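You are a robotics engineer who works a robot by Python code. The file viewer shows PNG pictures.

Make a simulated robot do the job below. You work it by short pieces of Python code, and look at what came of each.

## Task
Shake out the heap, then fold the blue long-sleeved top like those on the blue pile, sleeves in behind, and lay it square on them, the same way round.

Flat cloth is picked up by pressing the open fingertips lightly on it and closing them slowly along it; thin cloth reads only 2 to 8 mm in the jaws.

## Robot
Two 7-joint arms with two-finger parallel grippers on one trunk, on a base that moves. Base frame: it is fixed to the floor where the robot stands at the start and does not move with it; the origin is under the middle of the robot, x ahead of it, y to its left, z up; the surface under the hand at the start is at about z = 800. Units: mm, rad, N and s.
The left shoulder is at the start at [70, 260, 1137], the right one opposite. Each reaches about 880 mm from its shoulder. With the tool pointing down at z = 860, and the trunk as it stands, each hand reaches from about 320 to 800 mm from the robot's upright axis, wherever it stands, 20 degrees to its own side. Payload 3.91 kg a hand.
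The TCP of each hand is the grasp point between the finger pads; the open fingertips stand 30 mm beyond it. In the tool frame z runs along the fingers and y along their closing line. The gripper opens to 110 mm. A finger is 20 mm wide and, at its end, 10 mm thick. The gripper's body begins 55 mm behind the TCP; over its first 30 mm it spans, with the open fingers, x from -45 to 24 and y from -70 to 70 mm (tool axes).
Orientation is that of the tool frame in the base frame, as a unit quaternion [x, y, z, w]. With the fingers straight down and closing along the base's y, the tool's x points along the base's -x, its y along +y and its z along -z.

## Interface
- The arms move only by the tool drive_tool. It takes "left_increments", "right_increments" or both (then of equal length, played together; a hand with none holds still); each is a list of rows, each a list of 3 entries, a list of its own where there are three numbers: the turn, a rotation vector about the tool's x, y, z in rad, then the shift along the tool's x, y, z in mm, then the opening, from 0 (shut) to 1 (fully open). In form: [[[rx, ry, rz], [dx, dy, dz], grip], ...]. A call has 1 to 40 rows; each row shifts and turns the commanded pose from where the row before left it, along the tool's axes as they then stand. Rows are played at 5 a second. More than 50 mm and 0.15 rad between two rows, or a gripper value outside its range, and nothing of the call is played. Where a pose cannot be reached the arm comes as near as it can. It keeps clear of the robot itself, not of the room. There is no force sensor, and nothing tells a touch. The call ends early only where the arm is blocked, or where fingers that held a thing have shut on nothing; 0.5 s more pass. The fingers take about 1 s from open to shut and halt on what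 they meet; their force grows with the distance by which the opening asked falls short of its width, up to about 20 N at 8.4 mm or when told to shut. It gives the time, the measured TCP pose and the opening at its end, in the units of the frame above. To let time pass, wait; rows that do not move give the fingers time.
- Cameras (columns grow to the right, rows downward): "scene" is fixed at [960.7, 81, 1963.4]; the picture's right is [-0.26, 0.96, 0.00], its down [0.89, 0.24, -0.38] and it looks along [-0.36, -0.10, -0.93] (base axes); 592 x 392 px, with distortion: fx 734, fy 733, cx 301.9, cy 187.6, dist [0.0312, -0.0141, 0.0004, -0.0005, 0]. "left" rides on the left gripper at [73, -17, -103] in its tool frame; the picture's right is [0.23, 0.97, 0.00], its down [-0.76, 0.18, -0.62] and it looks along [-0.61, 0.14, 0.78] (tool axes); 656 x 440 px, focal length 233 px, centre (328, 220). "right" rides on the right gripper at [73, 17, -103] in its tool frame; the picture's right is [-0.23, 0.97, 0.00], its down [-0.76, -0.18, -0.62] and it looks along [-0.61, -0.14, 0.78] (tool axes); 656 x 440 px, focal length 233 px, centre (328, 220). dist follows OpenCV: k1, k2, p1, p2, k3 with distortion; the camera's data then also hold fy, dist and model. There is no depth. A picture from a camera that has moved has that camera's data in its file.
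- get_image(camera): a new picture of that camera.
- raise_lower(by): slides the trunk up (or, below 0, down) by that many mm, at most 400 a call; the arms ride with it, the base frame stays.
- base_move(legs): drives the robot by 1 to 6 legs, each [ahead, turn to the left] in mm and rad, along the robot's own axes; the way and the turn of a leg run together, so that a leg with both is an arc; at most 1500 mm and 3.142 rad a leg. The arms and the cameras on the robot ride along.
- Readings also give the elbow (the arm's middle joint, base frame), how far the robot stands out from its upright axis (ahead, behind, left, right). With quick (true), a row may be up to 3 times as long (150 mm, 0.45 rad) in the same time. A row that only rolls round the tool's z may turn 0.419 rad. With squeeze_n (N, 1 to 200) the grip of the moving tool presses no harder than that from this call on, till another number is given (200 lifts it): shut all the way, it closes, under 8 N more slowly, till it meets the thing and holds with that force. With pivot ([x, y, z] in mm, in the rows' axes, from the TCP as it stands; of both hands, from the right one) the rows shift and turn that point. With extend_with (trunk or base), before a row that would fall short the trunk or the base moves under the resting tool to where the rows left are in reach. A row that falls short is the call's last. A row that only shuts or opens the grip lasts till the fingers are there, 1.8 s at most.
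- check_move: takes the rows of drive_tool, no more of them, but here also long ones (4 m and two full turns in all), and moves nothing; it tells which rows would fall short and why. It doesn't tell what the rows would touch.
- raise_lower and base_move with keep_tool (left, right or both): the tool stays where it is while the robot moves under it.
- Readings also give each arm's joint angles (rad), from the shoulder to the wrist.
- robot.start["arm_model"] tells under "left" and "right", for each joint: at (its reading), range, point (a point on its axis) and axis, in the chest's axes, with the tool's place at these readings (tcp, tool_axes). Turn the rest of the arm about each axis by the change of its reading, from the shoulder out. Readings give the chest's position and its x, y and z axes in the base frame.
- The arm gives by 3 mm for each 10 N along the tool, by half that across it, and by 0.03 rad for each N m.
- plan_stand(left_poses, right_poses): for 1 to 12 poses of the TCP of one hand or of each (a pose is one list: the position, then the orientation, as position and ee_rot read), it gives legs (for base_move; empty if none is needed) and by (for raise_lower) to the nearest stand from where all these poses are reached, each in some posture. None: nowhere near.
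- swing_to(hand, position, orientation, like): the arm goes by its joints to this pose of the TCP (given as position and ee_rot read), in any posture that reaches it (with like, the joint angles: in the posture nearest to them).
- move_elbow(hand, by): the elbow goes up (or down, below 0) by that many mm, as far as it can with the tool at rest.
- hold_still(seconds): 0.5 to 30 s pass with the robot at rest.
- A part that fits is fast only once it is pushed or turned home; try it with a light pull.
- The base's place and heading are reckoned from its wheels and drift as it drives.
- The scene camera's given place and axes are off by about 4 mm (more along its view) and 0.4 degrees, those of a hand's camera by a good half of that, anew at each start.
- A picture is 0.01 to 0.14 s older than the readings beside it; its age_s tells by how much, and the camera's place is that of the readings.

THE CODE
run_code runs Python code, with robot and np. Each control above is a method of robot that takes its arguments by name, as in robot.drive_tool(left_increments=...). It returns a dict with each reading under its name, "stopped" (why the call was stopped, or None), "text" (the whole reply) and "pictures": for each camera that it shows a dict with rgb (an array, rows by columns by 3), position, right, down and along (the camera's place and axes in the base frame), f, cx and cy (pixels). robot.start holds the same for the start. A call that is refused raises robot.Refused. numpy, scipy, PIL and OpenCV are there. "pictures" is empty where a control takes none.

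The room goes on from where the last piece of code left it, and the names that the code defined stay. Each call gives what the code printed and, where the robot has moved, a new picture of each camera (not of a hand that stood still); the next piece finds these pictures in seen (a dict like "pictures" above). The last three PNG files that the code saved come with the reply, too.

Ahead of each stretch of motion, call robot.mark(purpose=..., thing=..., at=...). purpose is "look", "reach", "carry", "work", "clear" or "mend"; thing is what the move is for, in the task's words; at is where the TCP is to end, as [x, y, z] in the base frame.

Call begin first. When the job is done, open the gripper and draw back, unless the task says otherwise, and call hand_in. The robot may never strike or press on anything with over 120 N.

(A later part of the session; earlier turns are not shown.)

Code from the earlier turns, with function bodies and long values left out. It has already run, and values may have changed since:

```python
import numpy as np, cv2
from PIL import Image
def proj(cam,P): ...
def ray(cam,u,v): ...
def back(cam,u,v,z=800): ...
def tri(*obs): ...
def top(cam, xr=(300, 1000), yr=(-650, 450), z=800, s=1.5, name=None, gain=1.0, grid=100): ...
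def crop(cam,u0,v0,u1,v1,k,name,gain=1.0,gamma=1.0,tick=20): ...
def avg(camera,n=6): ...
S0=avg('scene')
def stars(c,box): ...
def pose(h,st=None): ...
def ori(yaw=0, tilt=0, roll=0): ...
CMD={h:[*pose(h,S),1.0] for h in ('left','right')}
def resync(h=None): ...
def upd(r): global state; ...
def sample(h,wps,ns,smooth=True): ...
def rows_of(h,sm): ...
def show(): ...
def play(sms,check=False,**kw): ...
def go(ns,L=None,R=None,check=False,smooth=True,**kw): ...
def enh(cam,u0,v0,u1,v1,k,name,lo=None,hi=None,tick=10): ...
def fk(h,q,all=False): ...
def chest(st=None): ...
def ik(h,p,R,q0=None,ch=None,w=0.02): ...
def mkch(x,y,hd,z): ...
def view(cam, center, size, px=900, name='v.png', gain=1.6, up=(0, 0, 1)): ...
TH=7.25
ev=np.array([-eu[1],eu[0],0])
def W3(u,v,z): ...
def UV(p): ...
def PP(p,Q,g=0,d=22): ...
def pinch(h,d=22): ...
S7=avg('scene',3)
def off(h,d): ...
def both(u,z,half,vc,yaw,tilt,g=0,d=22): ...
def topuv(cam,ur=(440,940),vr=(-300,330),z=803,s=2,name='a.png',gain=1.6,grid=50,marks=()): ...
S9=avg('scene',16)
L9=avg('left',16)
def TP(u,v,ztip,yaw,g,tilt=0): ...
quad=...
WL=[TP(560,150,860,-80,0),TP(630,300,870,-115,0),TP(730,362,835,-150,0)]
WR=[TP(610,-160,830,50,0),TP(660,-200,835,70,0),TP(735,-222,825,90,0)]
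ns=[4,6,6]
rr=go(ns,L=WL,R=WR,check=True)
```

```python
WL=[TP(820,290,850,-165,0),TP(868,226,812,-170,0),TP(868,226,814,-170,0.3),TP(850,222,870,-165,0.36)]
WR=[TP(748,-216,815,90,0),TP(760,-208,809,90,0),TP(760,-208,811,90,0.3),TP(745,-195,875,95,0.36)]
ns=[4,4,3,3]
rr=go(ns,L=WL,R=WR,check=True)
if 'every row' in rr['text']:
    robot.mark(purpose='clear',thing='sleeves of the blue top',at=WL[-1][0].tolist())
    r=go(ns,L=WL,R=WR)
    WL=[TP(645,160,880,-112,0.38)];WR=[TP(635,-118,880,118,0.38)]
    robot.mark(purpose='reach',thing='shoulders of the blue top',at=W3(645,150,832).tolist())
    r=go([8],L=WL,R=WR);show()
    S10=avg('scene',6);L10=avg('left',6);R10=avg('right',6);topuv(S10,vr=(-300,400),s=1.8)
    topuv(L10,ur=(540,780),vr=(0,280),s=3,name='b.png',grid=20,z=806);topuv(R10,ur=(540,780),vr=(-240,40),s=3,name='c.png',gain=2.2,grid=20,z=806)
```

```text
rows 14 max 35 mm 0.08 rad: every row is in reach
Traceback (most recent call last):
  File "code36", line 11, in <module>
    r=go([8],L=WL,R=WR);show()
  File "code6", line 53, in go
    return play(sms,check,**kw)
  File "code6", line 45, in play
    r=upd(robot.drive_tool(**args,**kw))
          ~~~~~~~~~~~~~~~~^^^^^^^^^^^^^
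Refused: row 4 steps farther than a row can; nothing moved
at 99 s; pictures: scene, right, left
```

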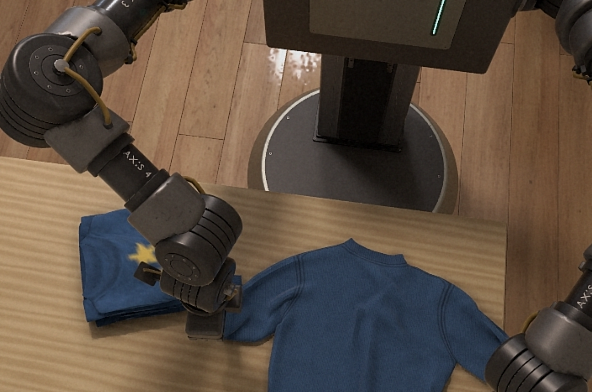

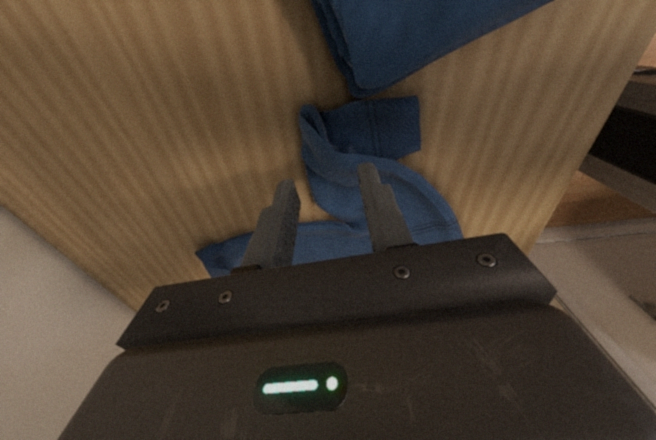

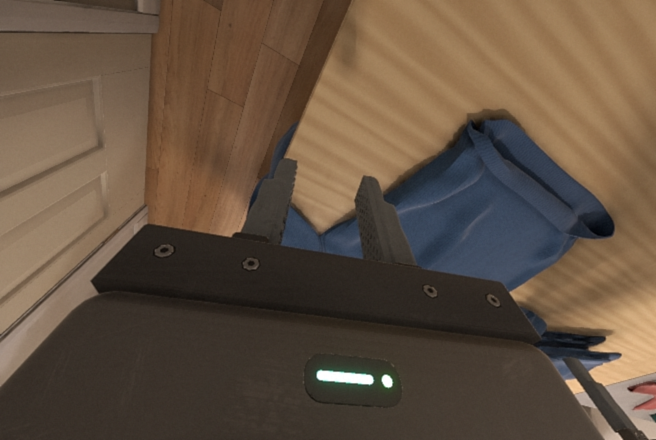

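```python
show()
S10=avg('scene',6);L10=avg('left',10);R10=avg('right',6);topuv(S10,vr=(-300,400),s=1.8)
topuv(L10,ur=(700,980),vr=(-160,280),s=2.8,name='b.png',grid=20,z=806,gain=1.9);enh(L10,430,95,630,260,6,'c.png')
```

```text
left [816.1 326.8 900.5] w 40.7 err [ 0.9 -0.7  0.5] rot 0.005 elbow [582.0, 386.0, 1215.0] [1.83, 0.23, -2.17, 1.03, -1.22, 0.48, -0.49]
right [ 763.6 -100.7  904.1] w 39.9 err [-0.1 -1.3 -0.9] rot 0.003 elbow [647.0, -293.0, 1260.0] [1.96, 0.34, -2.15, 1.67, -1.09, 0.32, 1.22]
t 98.4 base [190.4, 13.3, 0.133] chest [190.6, 12.5, 1138.0]
at 100 s; pictures: a.png, b.png, c.png
```

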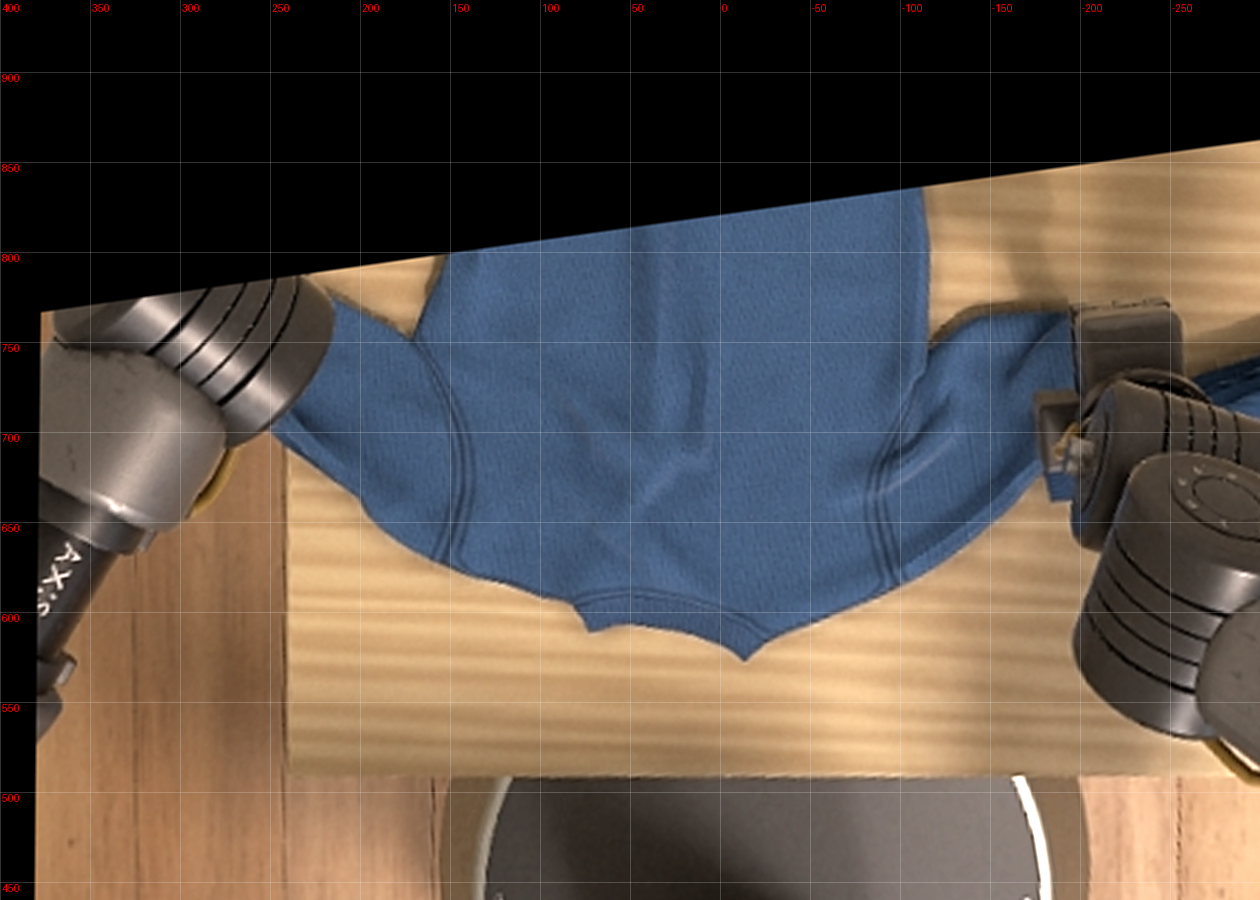

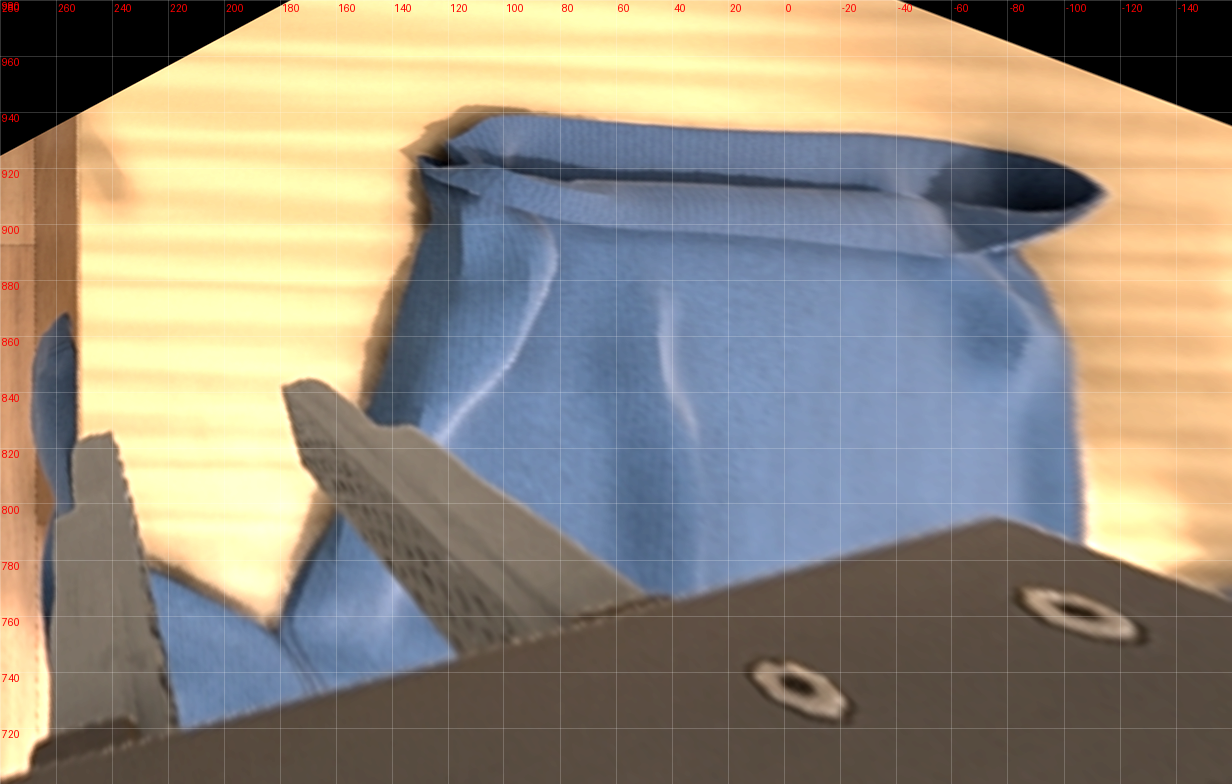

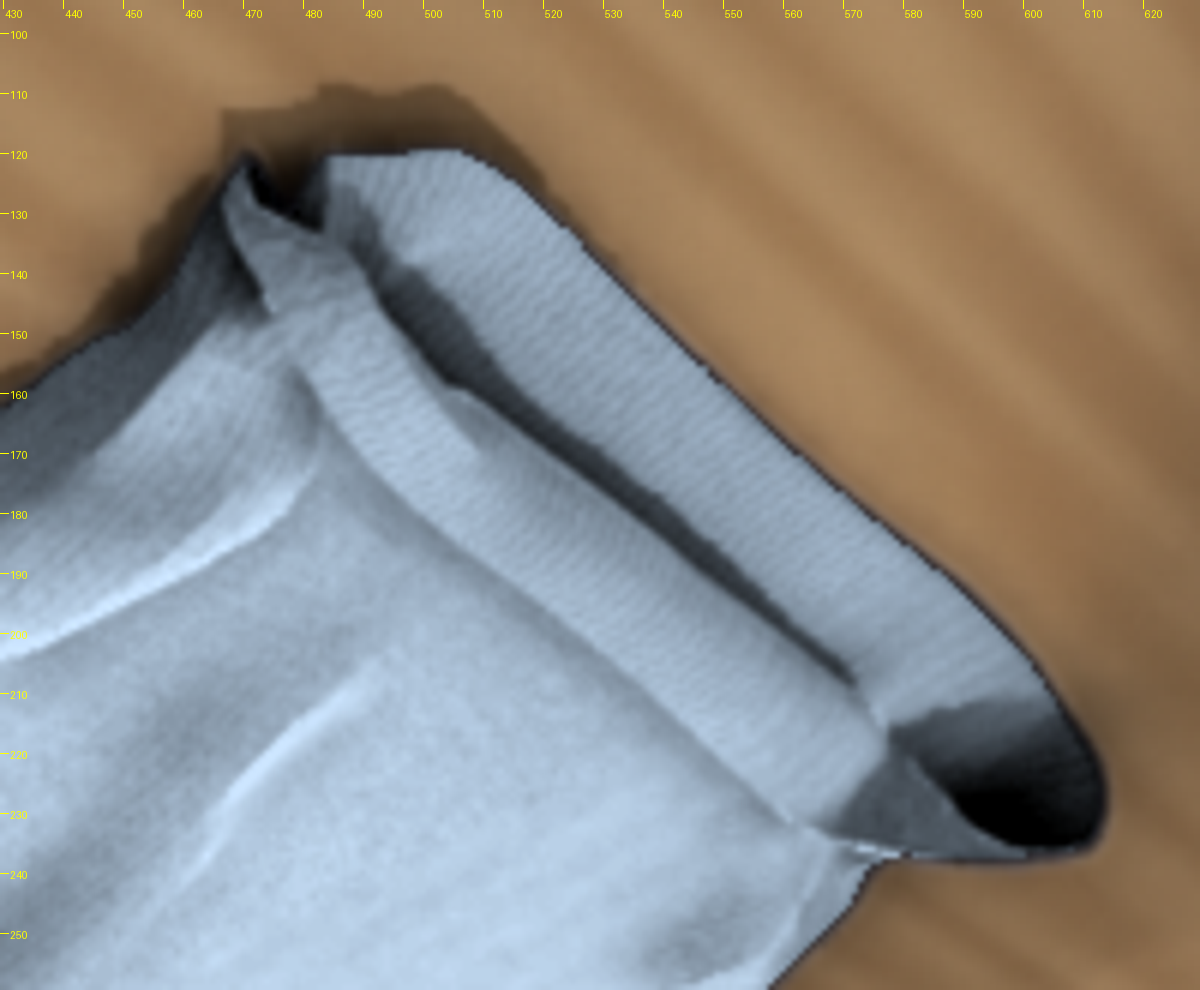

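```python
resync()
WL=[TP(640,140,860,-97,0.34),TP(631,135,802,-95,0.34)];WR=[TP(625,-85,860,100,0.34),TP(620,-80,802,100,0.34)]
ns=[13,4]
rr=go(ns,L=WL,R=WR,check=True)
if 'every row' in rr['text']:
    robot.mark(purpose='reach',thing='shoulders of the blue top',at=WL[-1][0].tolist())
    r=go(ns,L=WL,R=WR);show()
    La=avg('left',2);Ra=avg('right',2)
    r=go([5,1],L=[(None,None,0)]*2,R=[(None,None,0)]*2);show()
    Lb=avg('left',2);Rb=avg('right',2);quad([La,Ra,Lb,Rb],'a.png')
```

```text
rows 17 max 23 mm 0.12 rad: every row is in reach
left [607.9 214.2 833.1] w 37.6 err [-1.   0.6  1.1] rot 0.004 elbow [572.0, 426.0, 1194.0] [1.76, 0.34, -2.01, 2.05, -1.16, -0.0, 1.58]
right [624.9   0.9 832.9] w 37.2 err [-0.2  2.   0.9] rot 0.005 elbow [663.0, -203.0, 1212.0] [1.81, 0.11, -2.05, 1.97, -1.06, 0.04, 1.65]
t 104.0 base [190.4, 13.3, 0.133] chest [190.4, 12.7, 1137.8]
left [607.7 214.  833.5] w 3.4 err [-1.2  0.4  1.5] rot 0.003 elbow [572.0, 425.0, 1194.0] [1.76, 0.34, -2.01, 2.05, -1.16, -0.01, 1.58]
right [624.8   0.7 833.6] w 2.7 err [-0.3  1.8  1.6] rot 0.004 elbow [663.0, -203.0, 1213.0] [1.81, 0.11, -2.05, 1.98, -1.06, 0.04, 1.65]
t 110.9 base [190.4, 13.3, 0.133] chest [189.9, 12.6, 1137.8]
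at 112 s; pictures: scene, right, left, a.png
```

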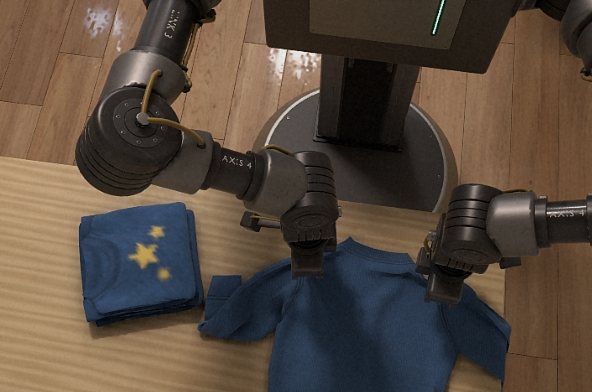

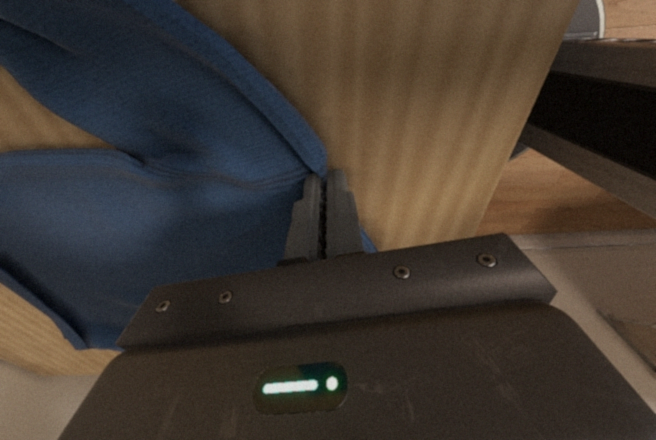

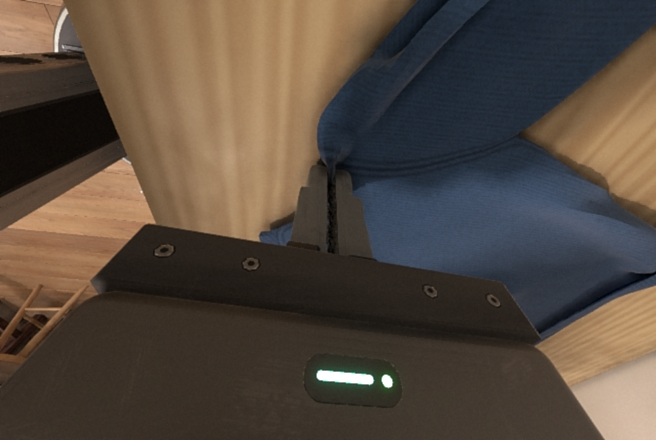

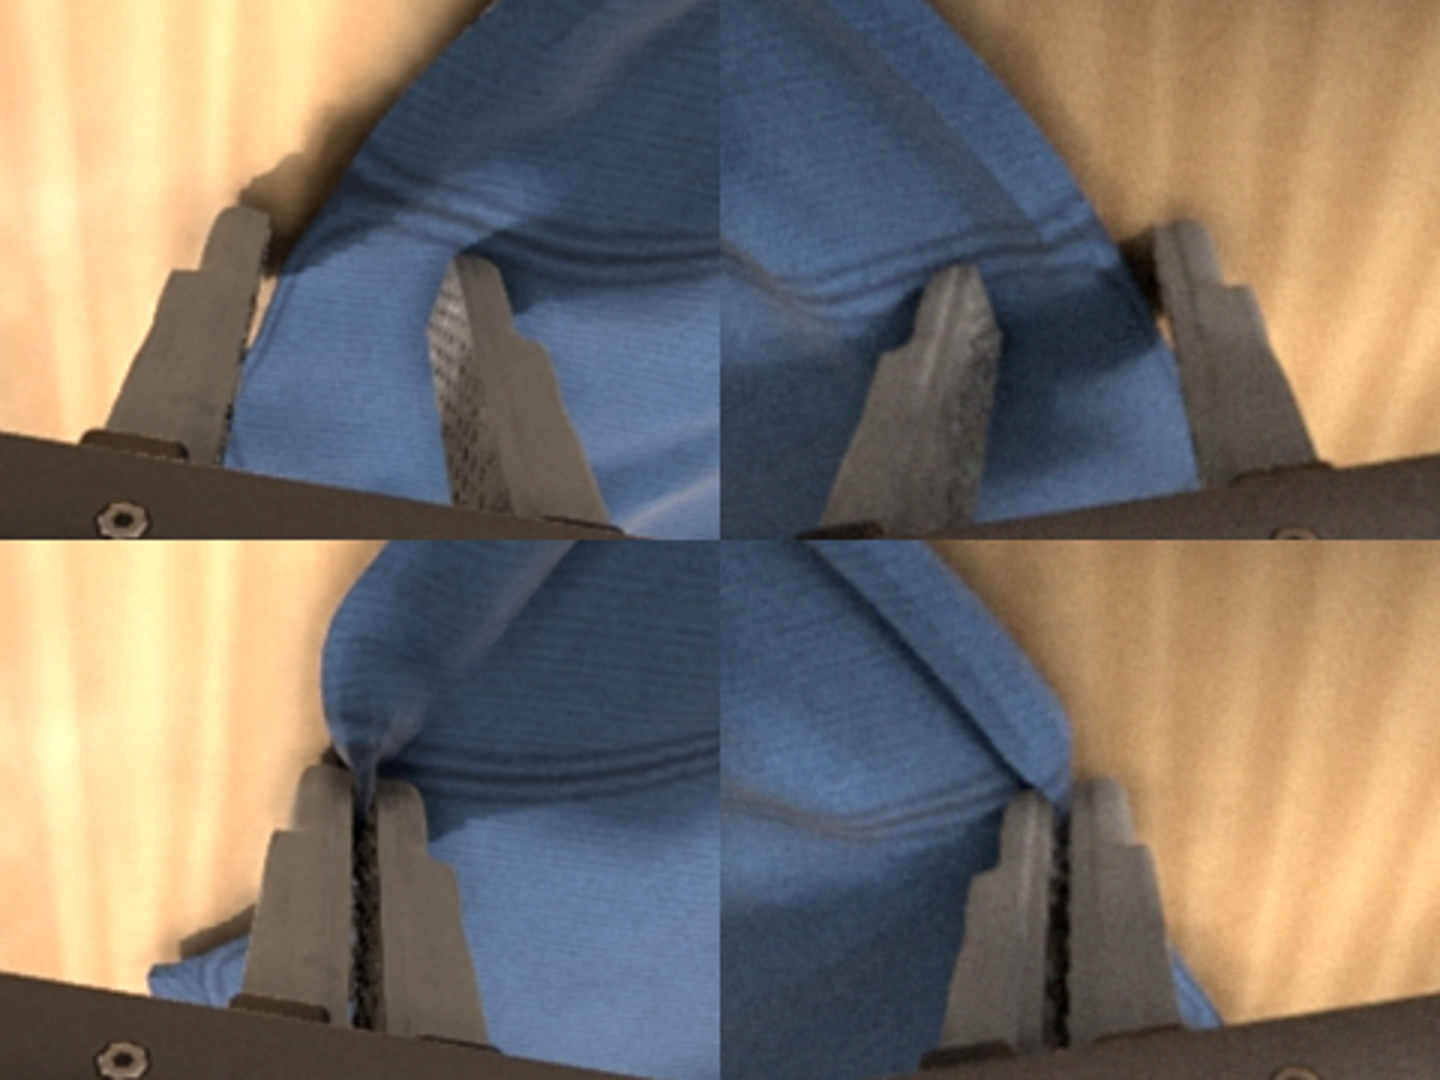

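```python
S11=avg('scene',8)
for n,c in (('S0',S0),('S7',S7),('S9',S9),('S10',S10),('S11',S11)):
    print(n,[(int(a),b) for a,b in stars(c,(120,218,182,285))])
Image.fromarray(np.clip(np.hstack([c['rgb'][185:345,65:265] for c in (S0,S10,S11)])*1.8,0,255).astype(np.uint8)).resize((1800,480),Image.BICUBIC).save('a.png')
```

```text
S0 [(88, array([157.4, 230.2])), (367, array([145.7, 254. ])), (74, array([165.9, 271.7]))]
S7 [(109, array([157.2, 230. ])), (384, array([145.8, 253.9])), (89, array([165.7, 271.7]))]
S9 [(109, array([157.2, 230. ])), (385, array([145.8, 253.9])), (85, array([165.7, 271.7]))]
S10 [(489, array([143.8, 248.6])), (69, array([152.8, 270.8]))]
S11 [(104, array([156.4, 231.5])), (389, array([144. , 254.8])), (86, array([163.3, 273.5]))]
at 112 s; pictures: a.png
```

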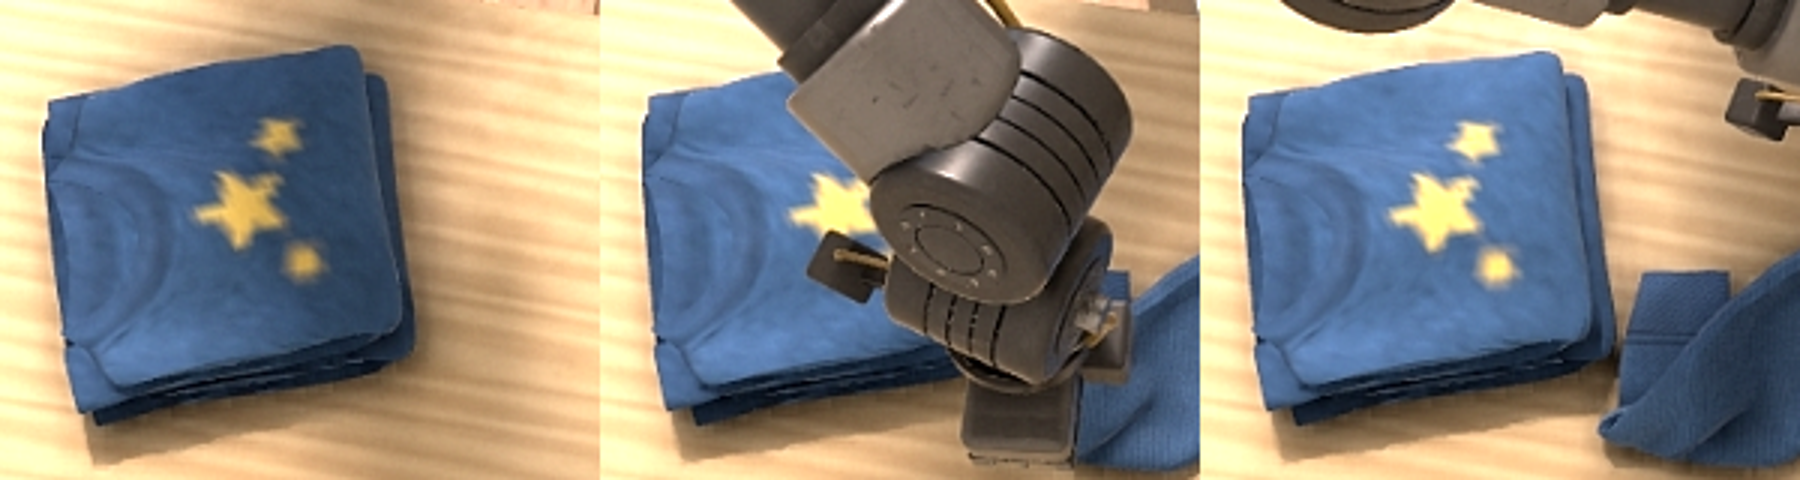

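```python
WL=[TP(610,137,840,-95,0),TP(560,139,835,-95,0),TP(538,139,816,-95,0)];WR=[TP(601,-81,840,100,0),TP(557,-81,835,100,0),TP(537,-81,816,100,0)]
ns=[3,4,4]
rr=go(ns,L=WL,R=WR,check=True)
if 'every row' in rr['text']:
    robot.mark(purpose='work',thing='draw the blue top straight by its shoulders',at=WL[-1][0].tolist())
    r=go(ns,L=WL,R=WR);show()
    S12=avg('scene',6);topuv(S12,vr=(-300,330),s=2)
```

```text
rows 11 max 19 mm 0.00 rad: every row is in reach
left [515.4 206.7 847.5] w 3.4 err [-0.8  0.9  1.5] rot 0.009 elbow [574.0, 416.0, 1204.0] [1.78, 0.32, -1.98, 2.41, -1.18, -0.1, 1.94]
right [542.9 -10.9 848. ] w 2.7 err [-0.   1.7  2. ] rot 0.005 elbow [658.0, -184.0, 1225.0] [1.84, 0.06, -2.0, 2.27, -1.08, -0.05, 1.97]
t 114.7 base [190.4, 13.3, 0.133] chest [190.1, 12.5, 1137.7]
at 116 s; pictures: scene, right, left, a.png
```

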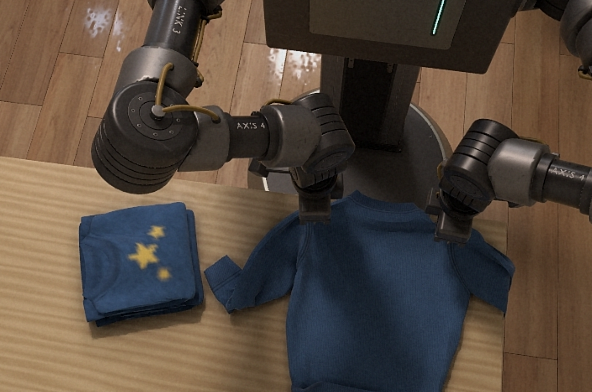

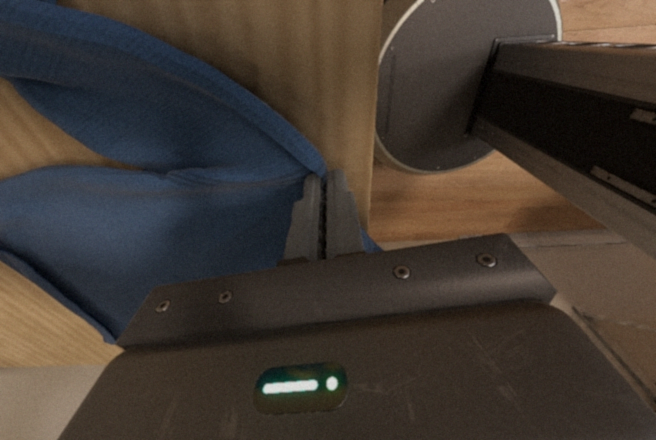

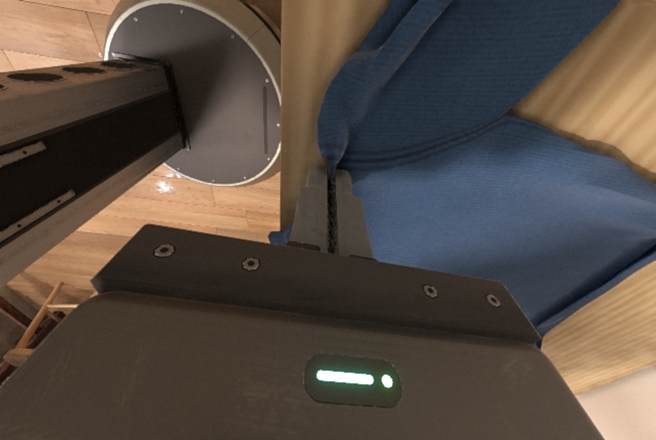

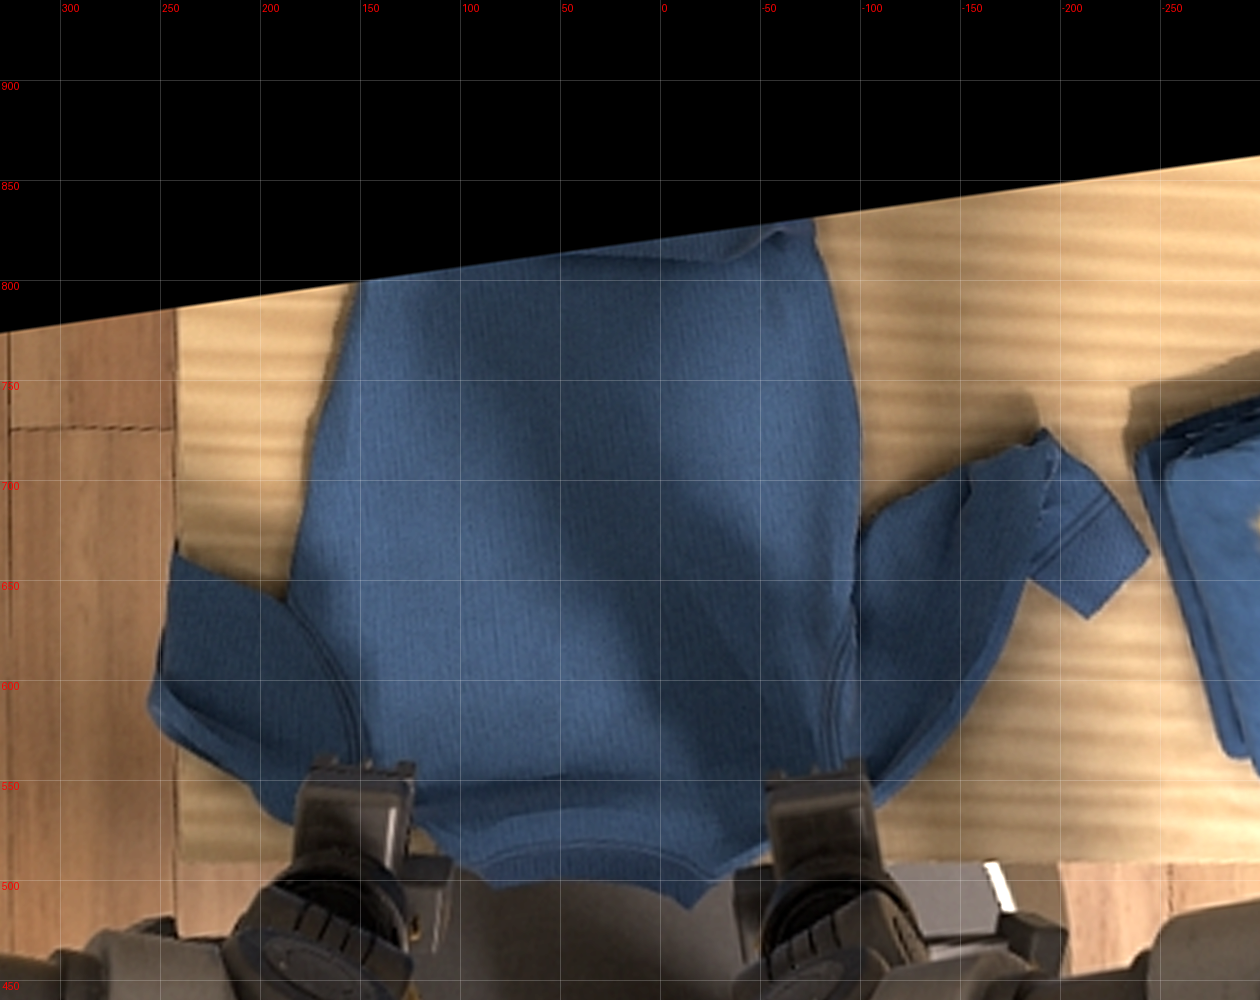

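```python
WL=[TP(519,139,806,-95,0),TP(517,139,807,-95,0.25),TP(522,150,870,-93,0.35)];WR=[TP(521,-81,806,100,0),TP(519,-81,807,100,0.25),TP(524,-92,870,98,0.35)]
ns=[3,3,3]
rr=go(ns,L=WL,R=WR,check=True)
if 'every row' in rr['text']:
    r=go(ns[:1],L=WL[:1],R=WR[:1])
    robot.mark(purpose='clear',thing='shoulders of the blue top',at=WL[-1][0].tolist())
    WL=WL[1:]+[TP(560,300,900,-70,0.5)];WR=WR[1:]+[TP(590,-190,900,80,0.45)]
    r=go([3,3,6],L=WL,R=WR);show()
    S12=avg('scene',6);L12=avg('left',6);R12=avg('right',6);topuv(S12,vr=(-300,330),s=2)
```

```text
rows 9 max 29 mm 0.02 rad: every row is in reach
left [517.3 369.9 930.4] w 55.5 err [-0.4  1.6  0.4] rot 0.010 elbow [423.0, 547.0, 1322.1] [2.33, 0.74, -2.44, 2.44, -0.98, 0.14, 1.84]
right [ 608.6 -112.9  931.3] w 50.2 err [-0.7  1.1  1.3] rot 0.010 elbow [626.0, -333.0, 1291.0] [2.06, 0.44, -2.01, 2.31, -1.12, 0.19, 1.99]
t 121.2 base [190.4, 13.3, 0.133] chest [190.0, 12.7, 1137.3]
at 121 s; pictures: scene, right, left, a.png
```

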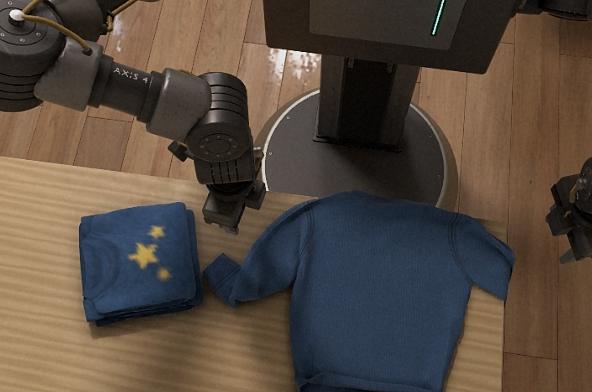

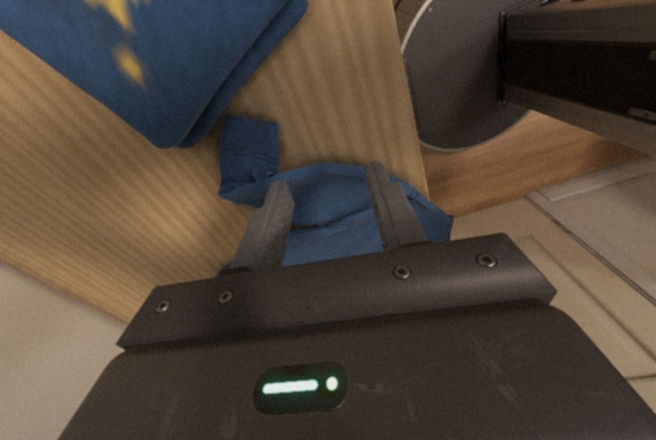

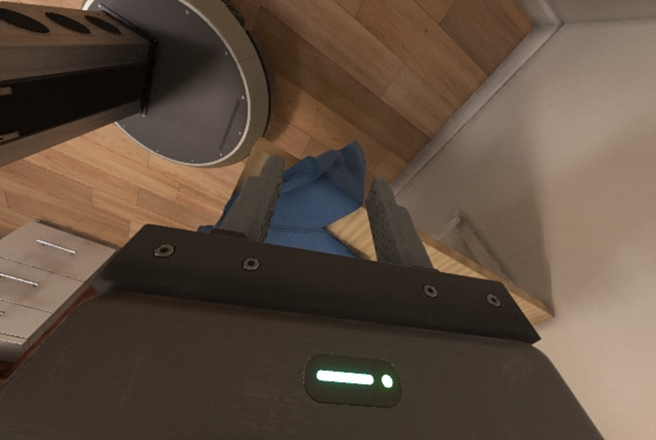

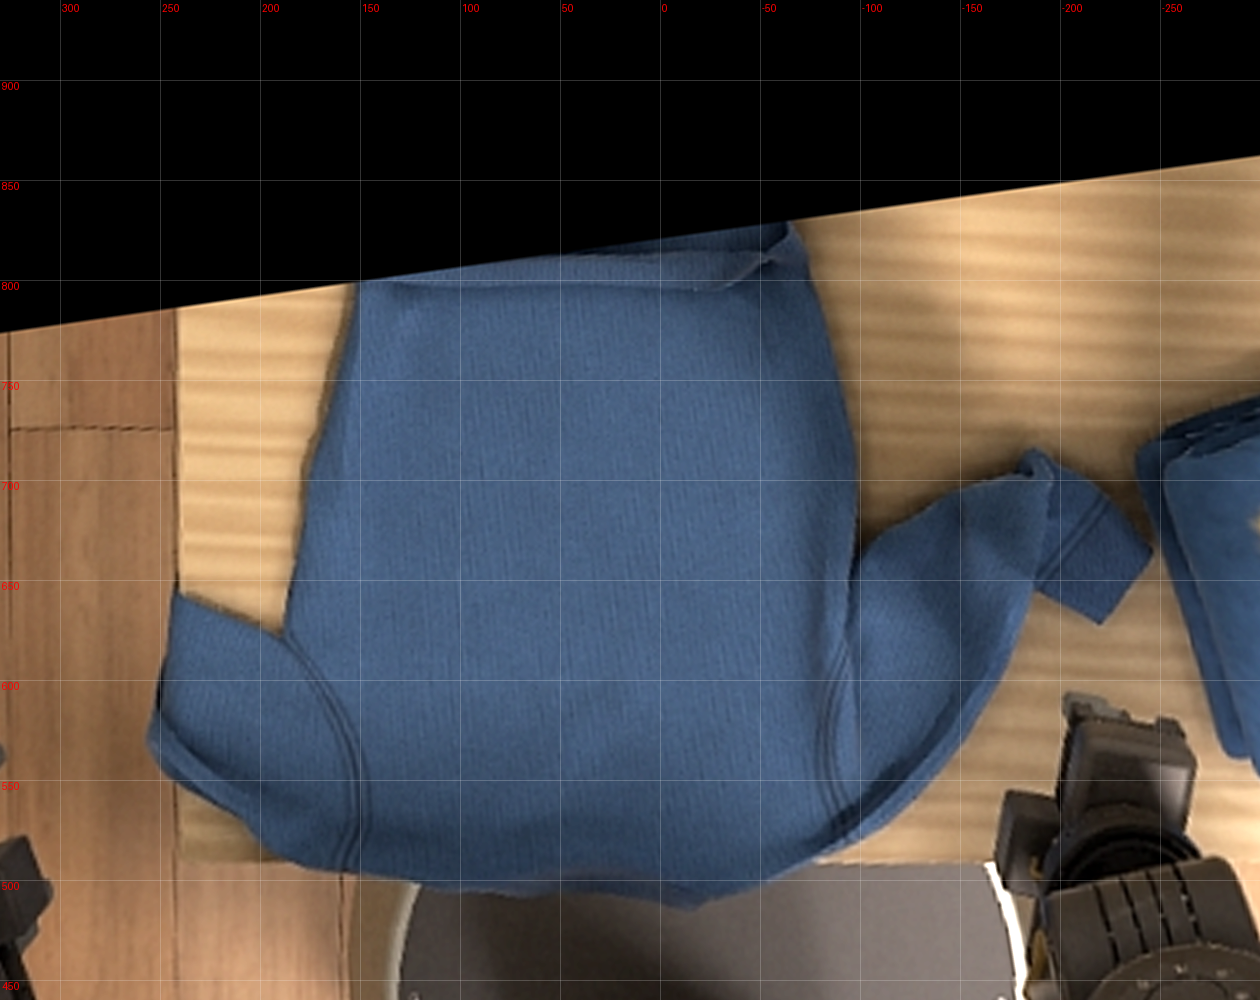

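```python
resync()
WL=[TP(610,345,850,-82,0.6,25),TP(650,335,725,-88,0.65,55)]
rr=go([4,6],L=WL,check=True)
if 'every row' in rr['text']:
    robot.mark(purpose='reach',thing='left cuff of the blue top',at=W3(660,270,660).tolist())
    r=go([4,6],L=WL);show()
    L13=avg('left',8);V13=view(L13,W3(640,245,700),360,1000,'a.png',2.0)
```

```text
rows 10 max 30 mm 0.15 rad: every row is in reach
left [600.  438.  743.4] w 72.2 err [ 1.4 -0.6  1.2] rot 0.008 elbow [367.0, 627.0, 1078.0] [1.34, 1.11, -2.1, 1.49, -0.32, 0.8, 0.63]
right [ 609.  -112.8  931. ] w 50.2 err [ 0.4  0.1 -0.3] rot 0.000 elbow [626.0, -333.0, 1290.0] [2.06, 0.44, -2.01, 2.31, -1.12, 0.19, 1.98]
t 124.0 base [190.4, 13.3, 0.133] chest [190.1, 12.8, 1136.6]
at 124 s; pictures: scene, left, a.png
```

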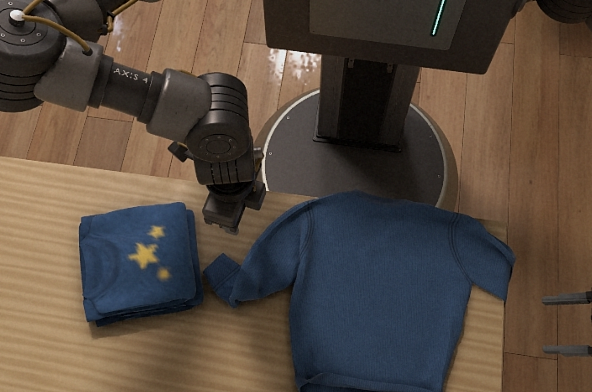

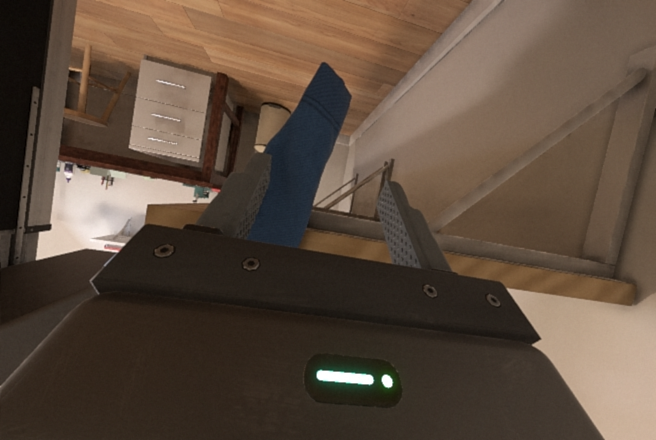

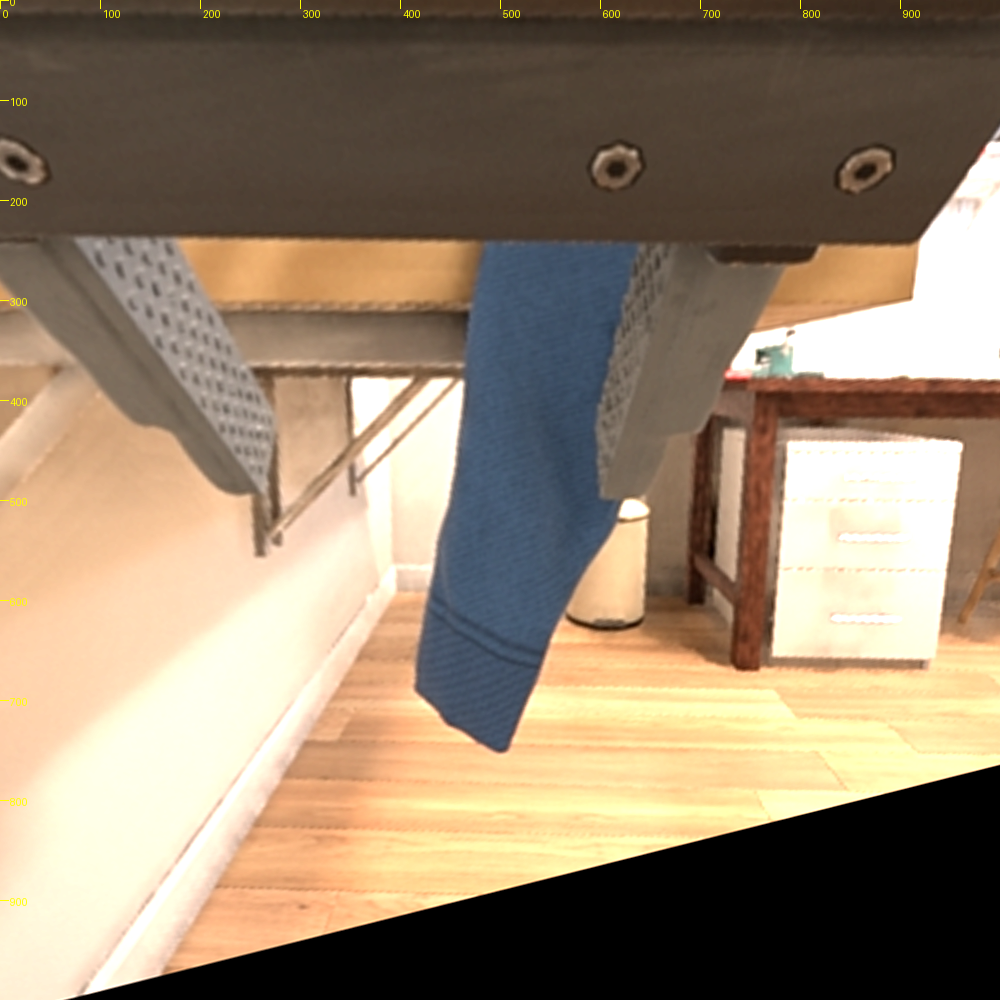

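```python
def onv(cam,u,v,vv):
    d=ray(cam,u,v); s=(vv-cam['position']@ev)/(d@ev); return cam['position']+s*d
print(UV(L13['position']))
for p in [(415,687),(508,750),(427,598),(543,660),(478,245),(912,300),(300,305)]:
    print(p,[UV(onv(V13,*p,vv)) for vv in (235,250)],[proj(L12,onv(V13,*p,vv)) for vv in (225,240,255)])
enh(L12,270,120,400,250,7,'a.png')
```

```text
[629.6 484.9 742.3]
(415, 687) [array([674.2, 235. , 622.7]), array([671.5, 250. , 629.9])] [array([357.4, 169.2]), array([361.5, 164. ]), array([365.9, 158.5])]
(508, 750) [array([637.2, 235. , 596.5]), array([636.8, 250. , 605.3])] [array([340.7, 153.1]), array([345.2, 148.5]), array([350. , 143.6])]
(427, 598) [array([668.7, 235. , 659.5]), array([666.3, 250. , 664.5])] [array([356.9, 177.1]), array([361.3, 171.3]), array([366. , 165.2])]
(543, 660) [array([623.6, 235. , 635. ]), array([624. , 250. , 641.4])] [array([335.1, 157.7]), array([340.2, 152.6]), array([345.5, 147.1])]
(478, 245) [array([648.2, 235. , 789.4]), array([647.1, 250. , 786.5])] [array([353.1, 217.8]), array([359.3, 208.4]), array([365.7, 198.6])]
(912, 300) [array([497.1, 235. , 769.9]), array([505. , 250. , 768.3])] [array([243.2, 147.9]), array([255. , 140.4]), array([267.1, 132.6])]
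(300, 305) [array([712.8, 235. , 769.2]), array([707.8, 250. , 767.6])] [array([388.3, 228.9]), array([392.6, 220.2]), array([397.1, 211. ])]
at 124 s; pictures: a.png
```

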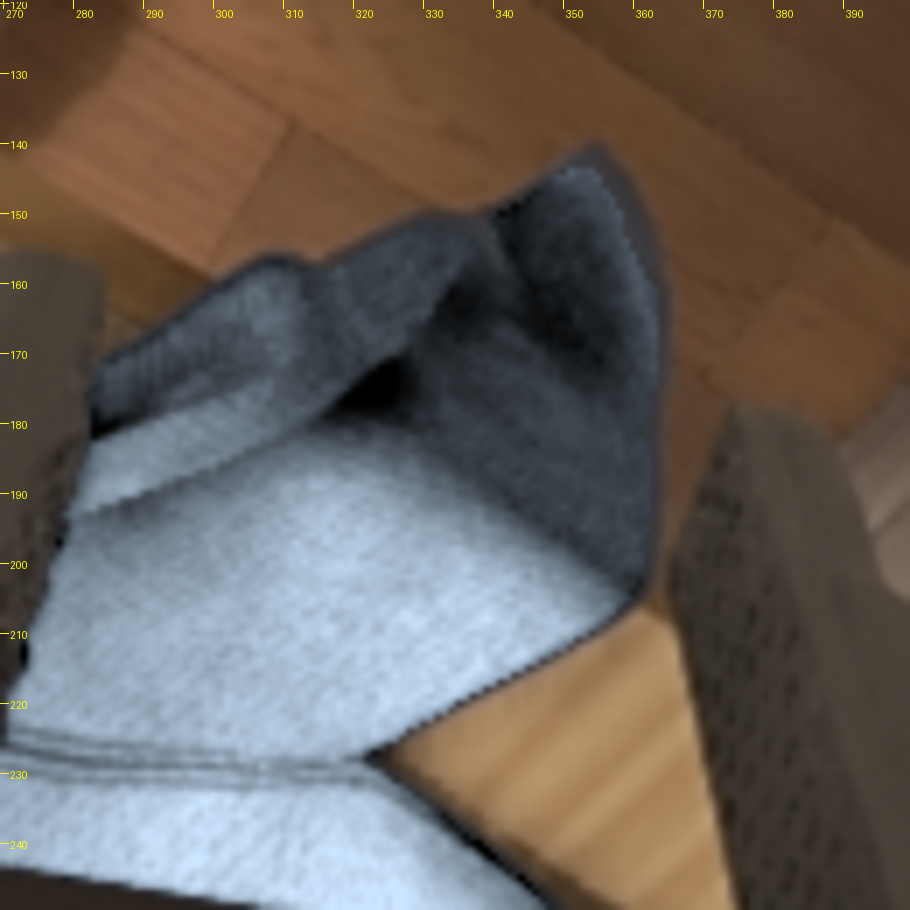

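```python
resync()
Q=ori(TH-88,55);C=W3(648,256,640)
WL=[PP(C-Q.apply([0,0,45]),Q,0.68,10),PP(C,Q,0.68,10)]
rr=go([4,4],L=WL,check=True)
if 'every row' in rr['text']:
    r=go([4,4],L=WL);La=avg('left',2)
    r=go([6,1],L=[(None,None,0)]*2);show()
    Lb=avg('left',2);quad([La,Lb],'a.png',2.2)
```

```text
rows 8 max 28 mm 0.00 rad: every row is in reach
left [608.6 343.7 645.3] w 3.4 err [-0.6 -0.1 -0.4] rot 0.007 elbow [415.0, 580.0, 1001.0] [1.08, 0.88, -2.04, 1.4, -0.12, 0.64, 0.7]
right [ 608.9 -112.8  931. ] w 50.2 err [-0.1  0.   0. ] rot 0.000 elbow [626.0, -333.0, 1290.0] [2.06, 0.44, -2.01, 2.31, -1.12, 0.19, 1.98]
t 138.8 base [190.4, 13.3, 0.133] chest [190.0, 12.8, 1136.9]
at 139 s; pictures: scene, left, a.png
```

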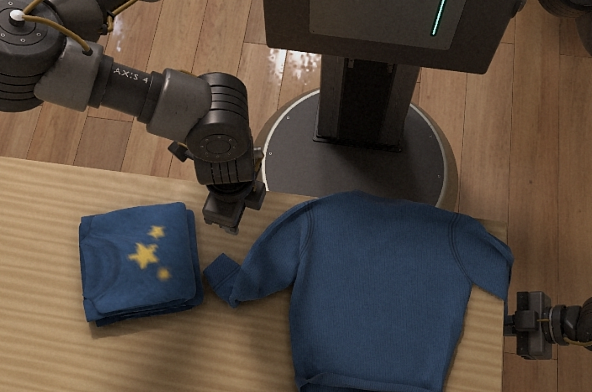

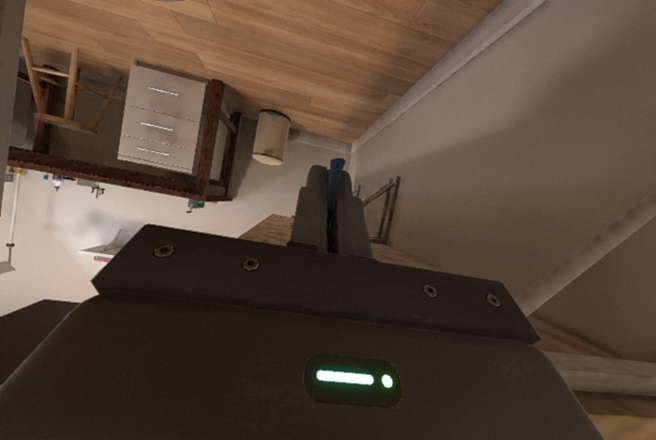

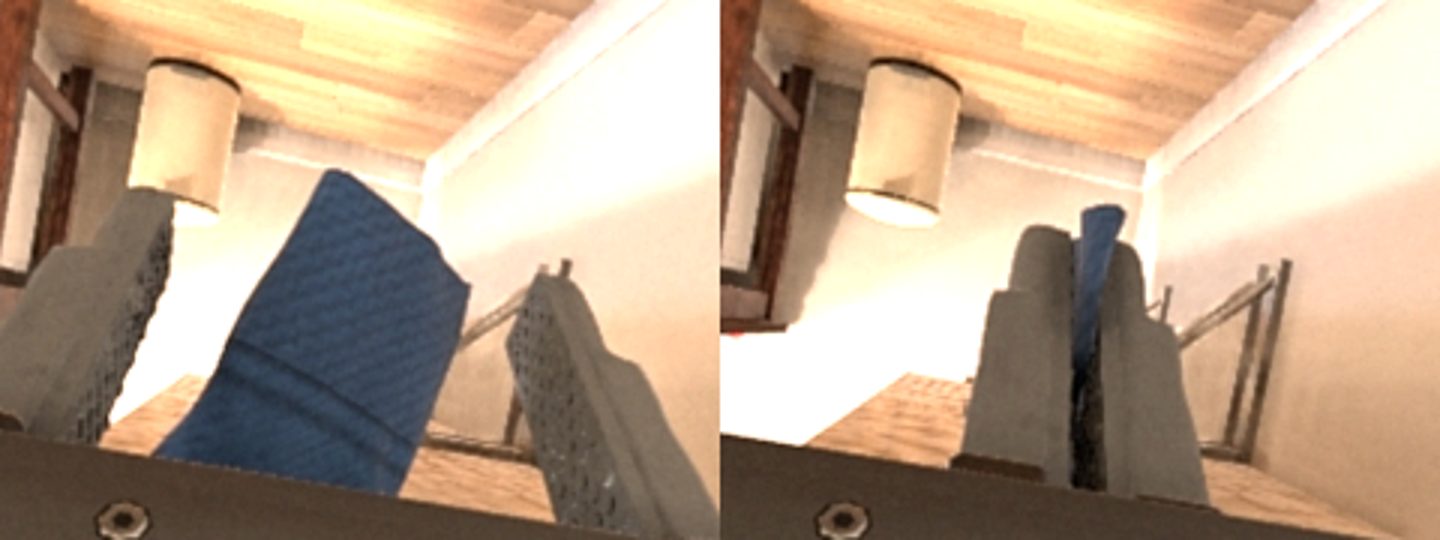

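```python
def TQ(u,v,z,yaw,tilt,g=0): return PP(W3(u,v,z),ori(TH+yaw,tilt),g,18)
WL=[TQ(652,345,725,-88,52),TQ(658,352,850,-88,42),TQ(665,265,975,-85,28),TQ(672,120,1015,-80,15),TQ(682,-5,970,-75,8),TQ(690,-70,900,-75,5)]
ns=[4,4,5,5,5,5]
rt=TP(600,-235,930,62,0.35,25)
WR=[(None,None,None),(None,None,None),(None,None,None),rt,rt,rt]
WR=[(CMD['right'][0],None,None)]*2+[((CMD['right'][0]+rt[0])/2,ori(TH+71,12),0.4),rt,rt,rt]
rr=go(ns,L=WL,R=WR,check=True)
if 'every row' in rr['text']:
    robot.mark(purpose='work',thing='fold the left sleeve of the blue top in behind',at=WL[-1][0].tolist())
    r=go(ns,L=WL,R=WR);show()
    S14=avg('scene',4);R14=avg('right',6);topuv(S14,vr=(-300,330),s=2);view(R14,W3(620,80,820),450,900,'b.png',2.2)
```

```text
rows 28 max 40 mm 0.07 rad: every row is in reach
left [692.   19.2 918. ] w 3.4 err [-0.7  0.1  0.1] rot 0.011 elbow [587.0, 253.0, 1252.0] [1.91, -0.12, -1.94, 1.52, -1.08, 0.33, 1.94]
right [ 619.6 -168.8  957.4] w 39.5 err [-0.8  0.5  0.2] rot 0.008 elbow [544.0, -501.0, 1240.0] [2.07, 0.96, -1.96, 2.47, -0.97, 0.01, 2.0]
t 144.8 base [190.4, 13.3, 0.133] chest [190.2, 12.5, 1137.1]
at 145 s; pictures: scene, right, left, a.png, b.png
```

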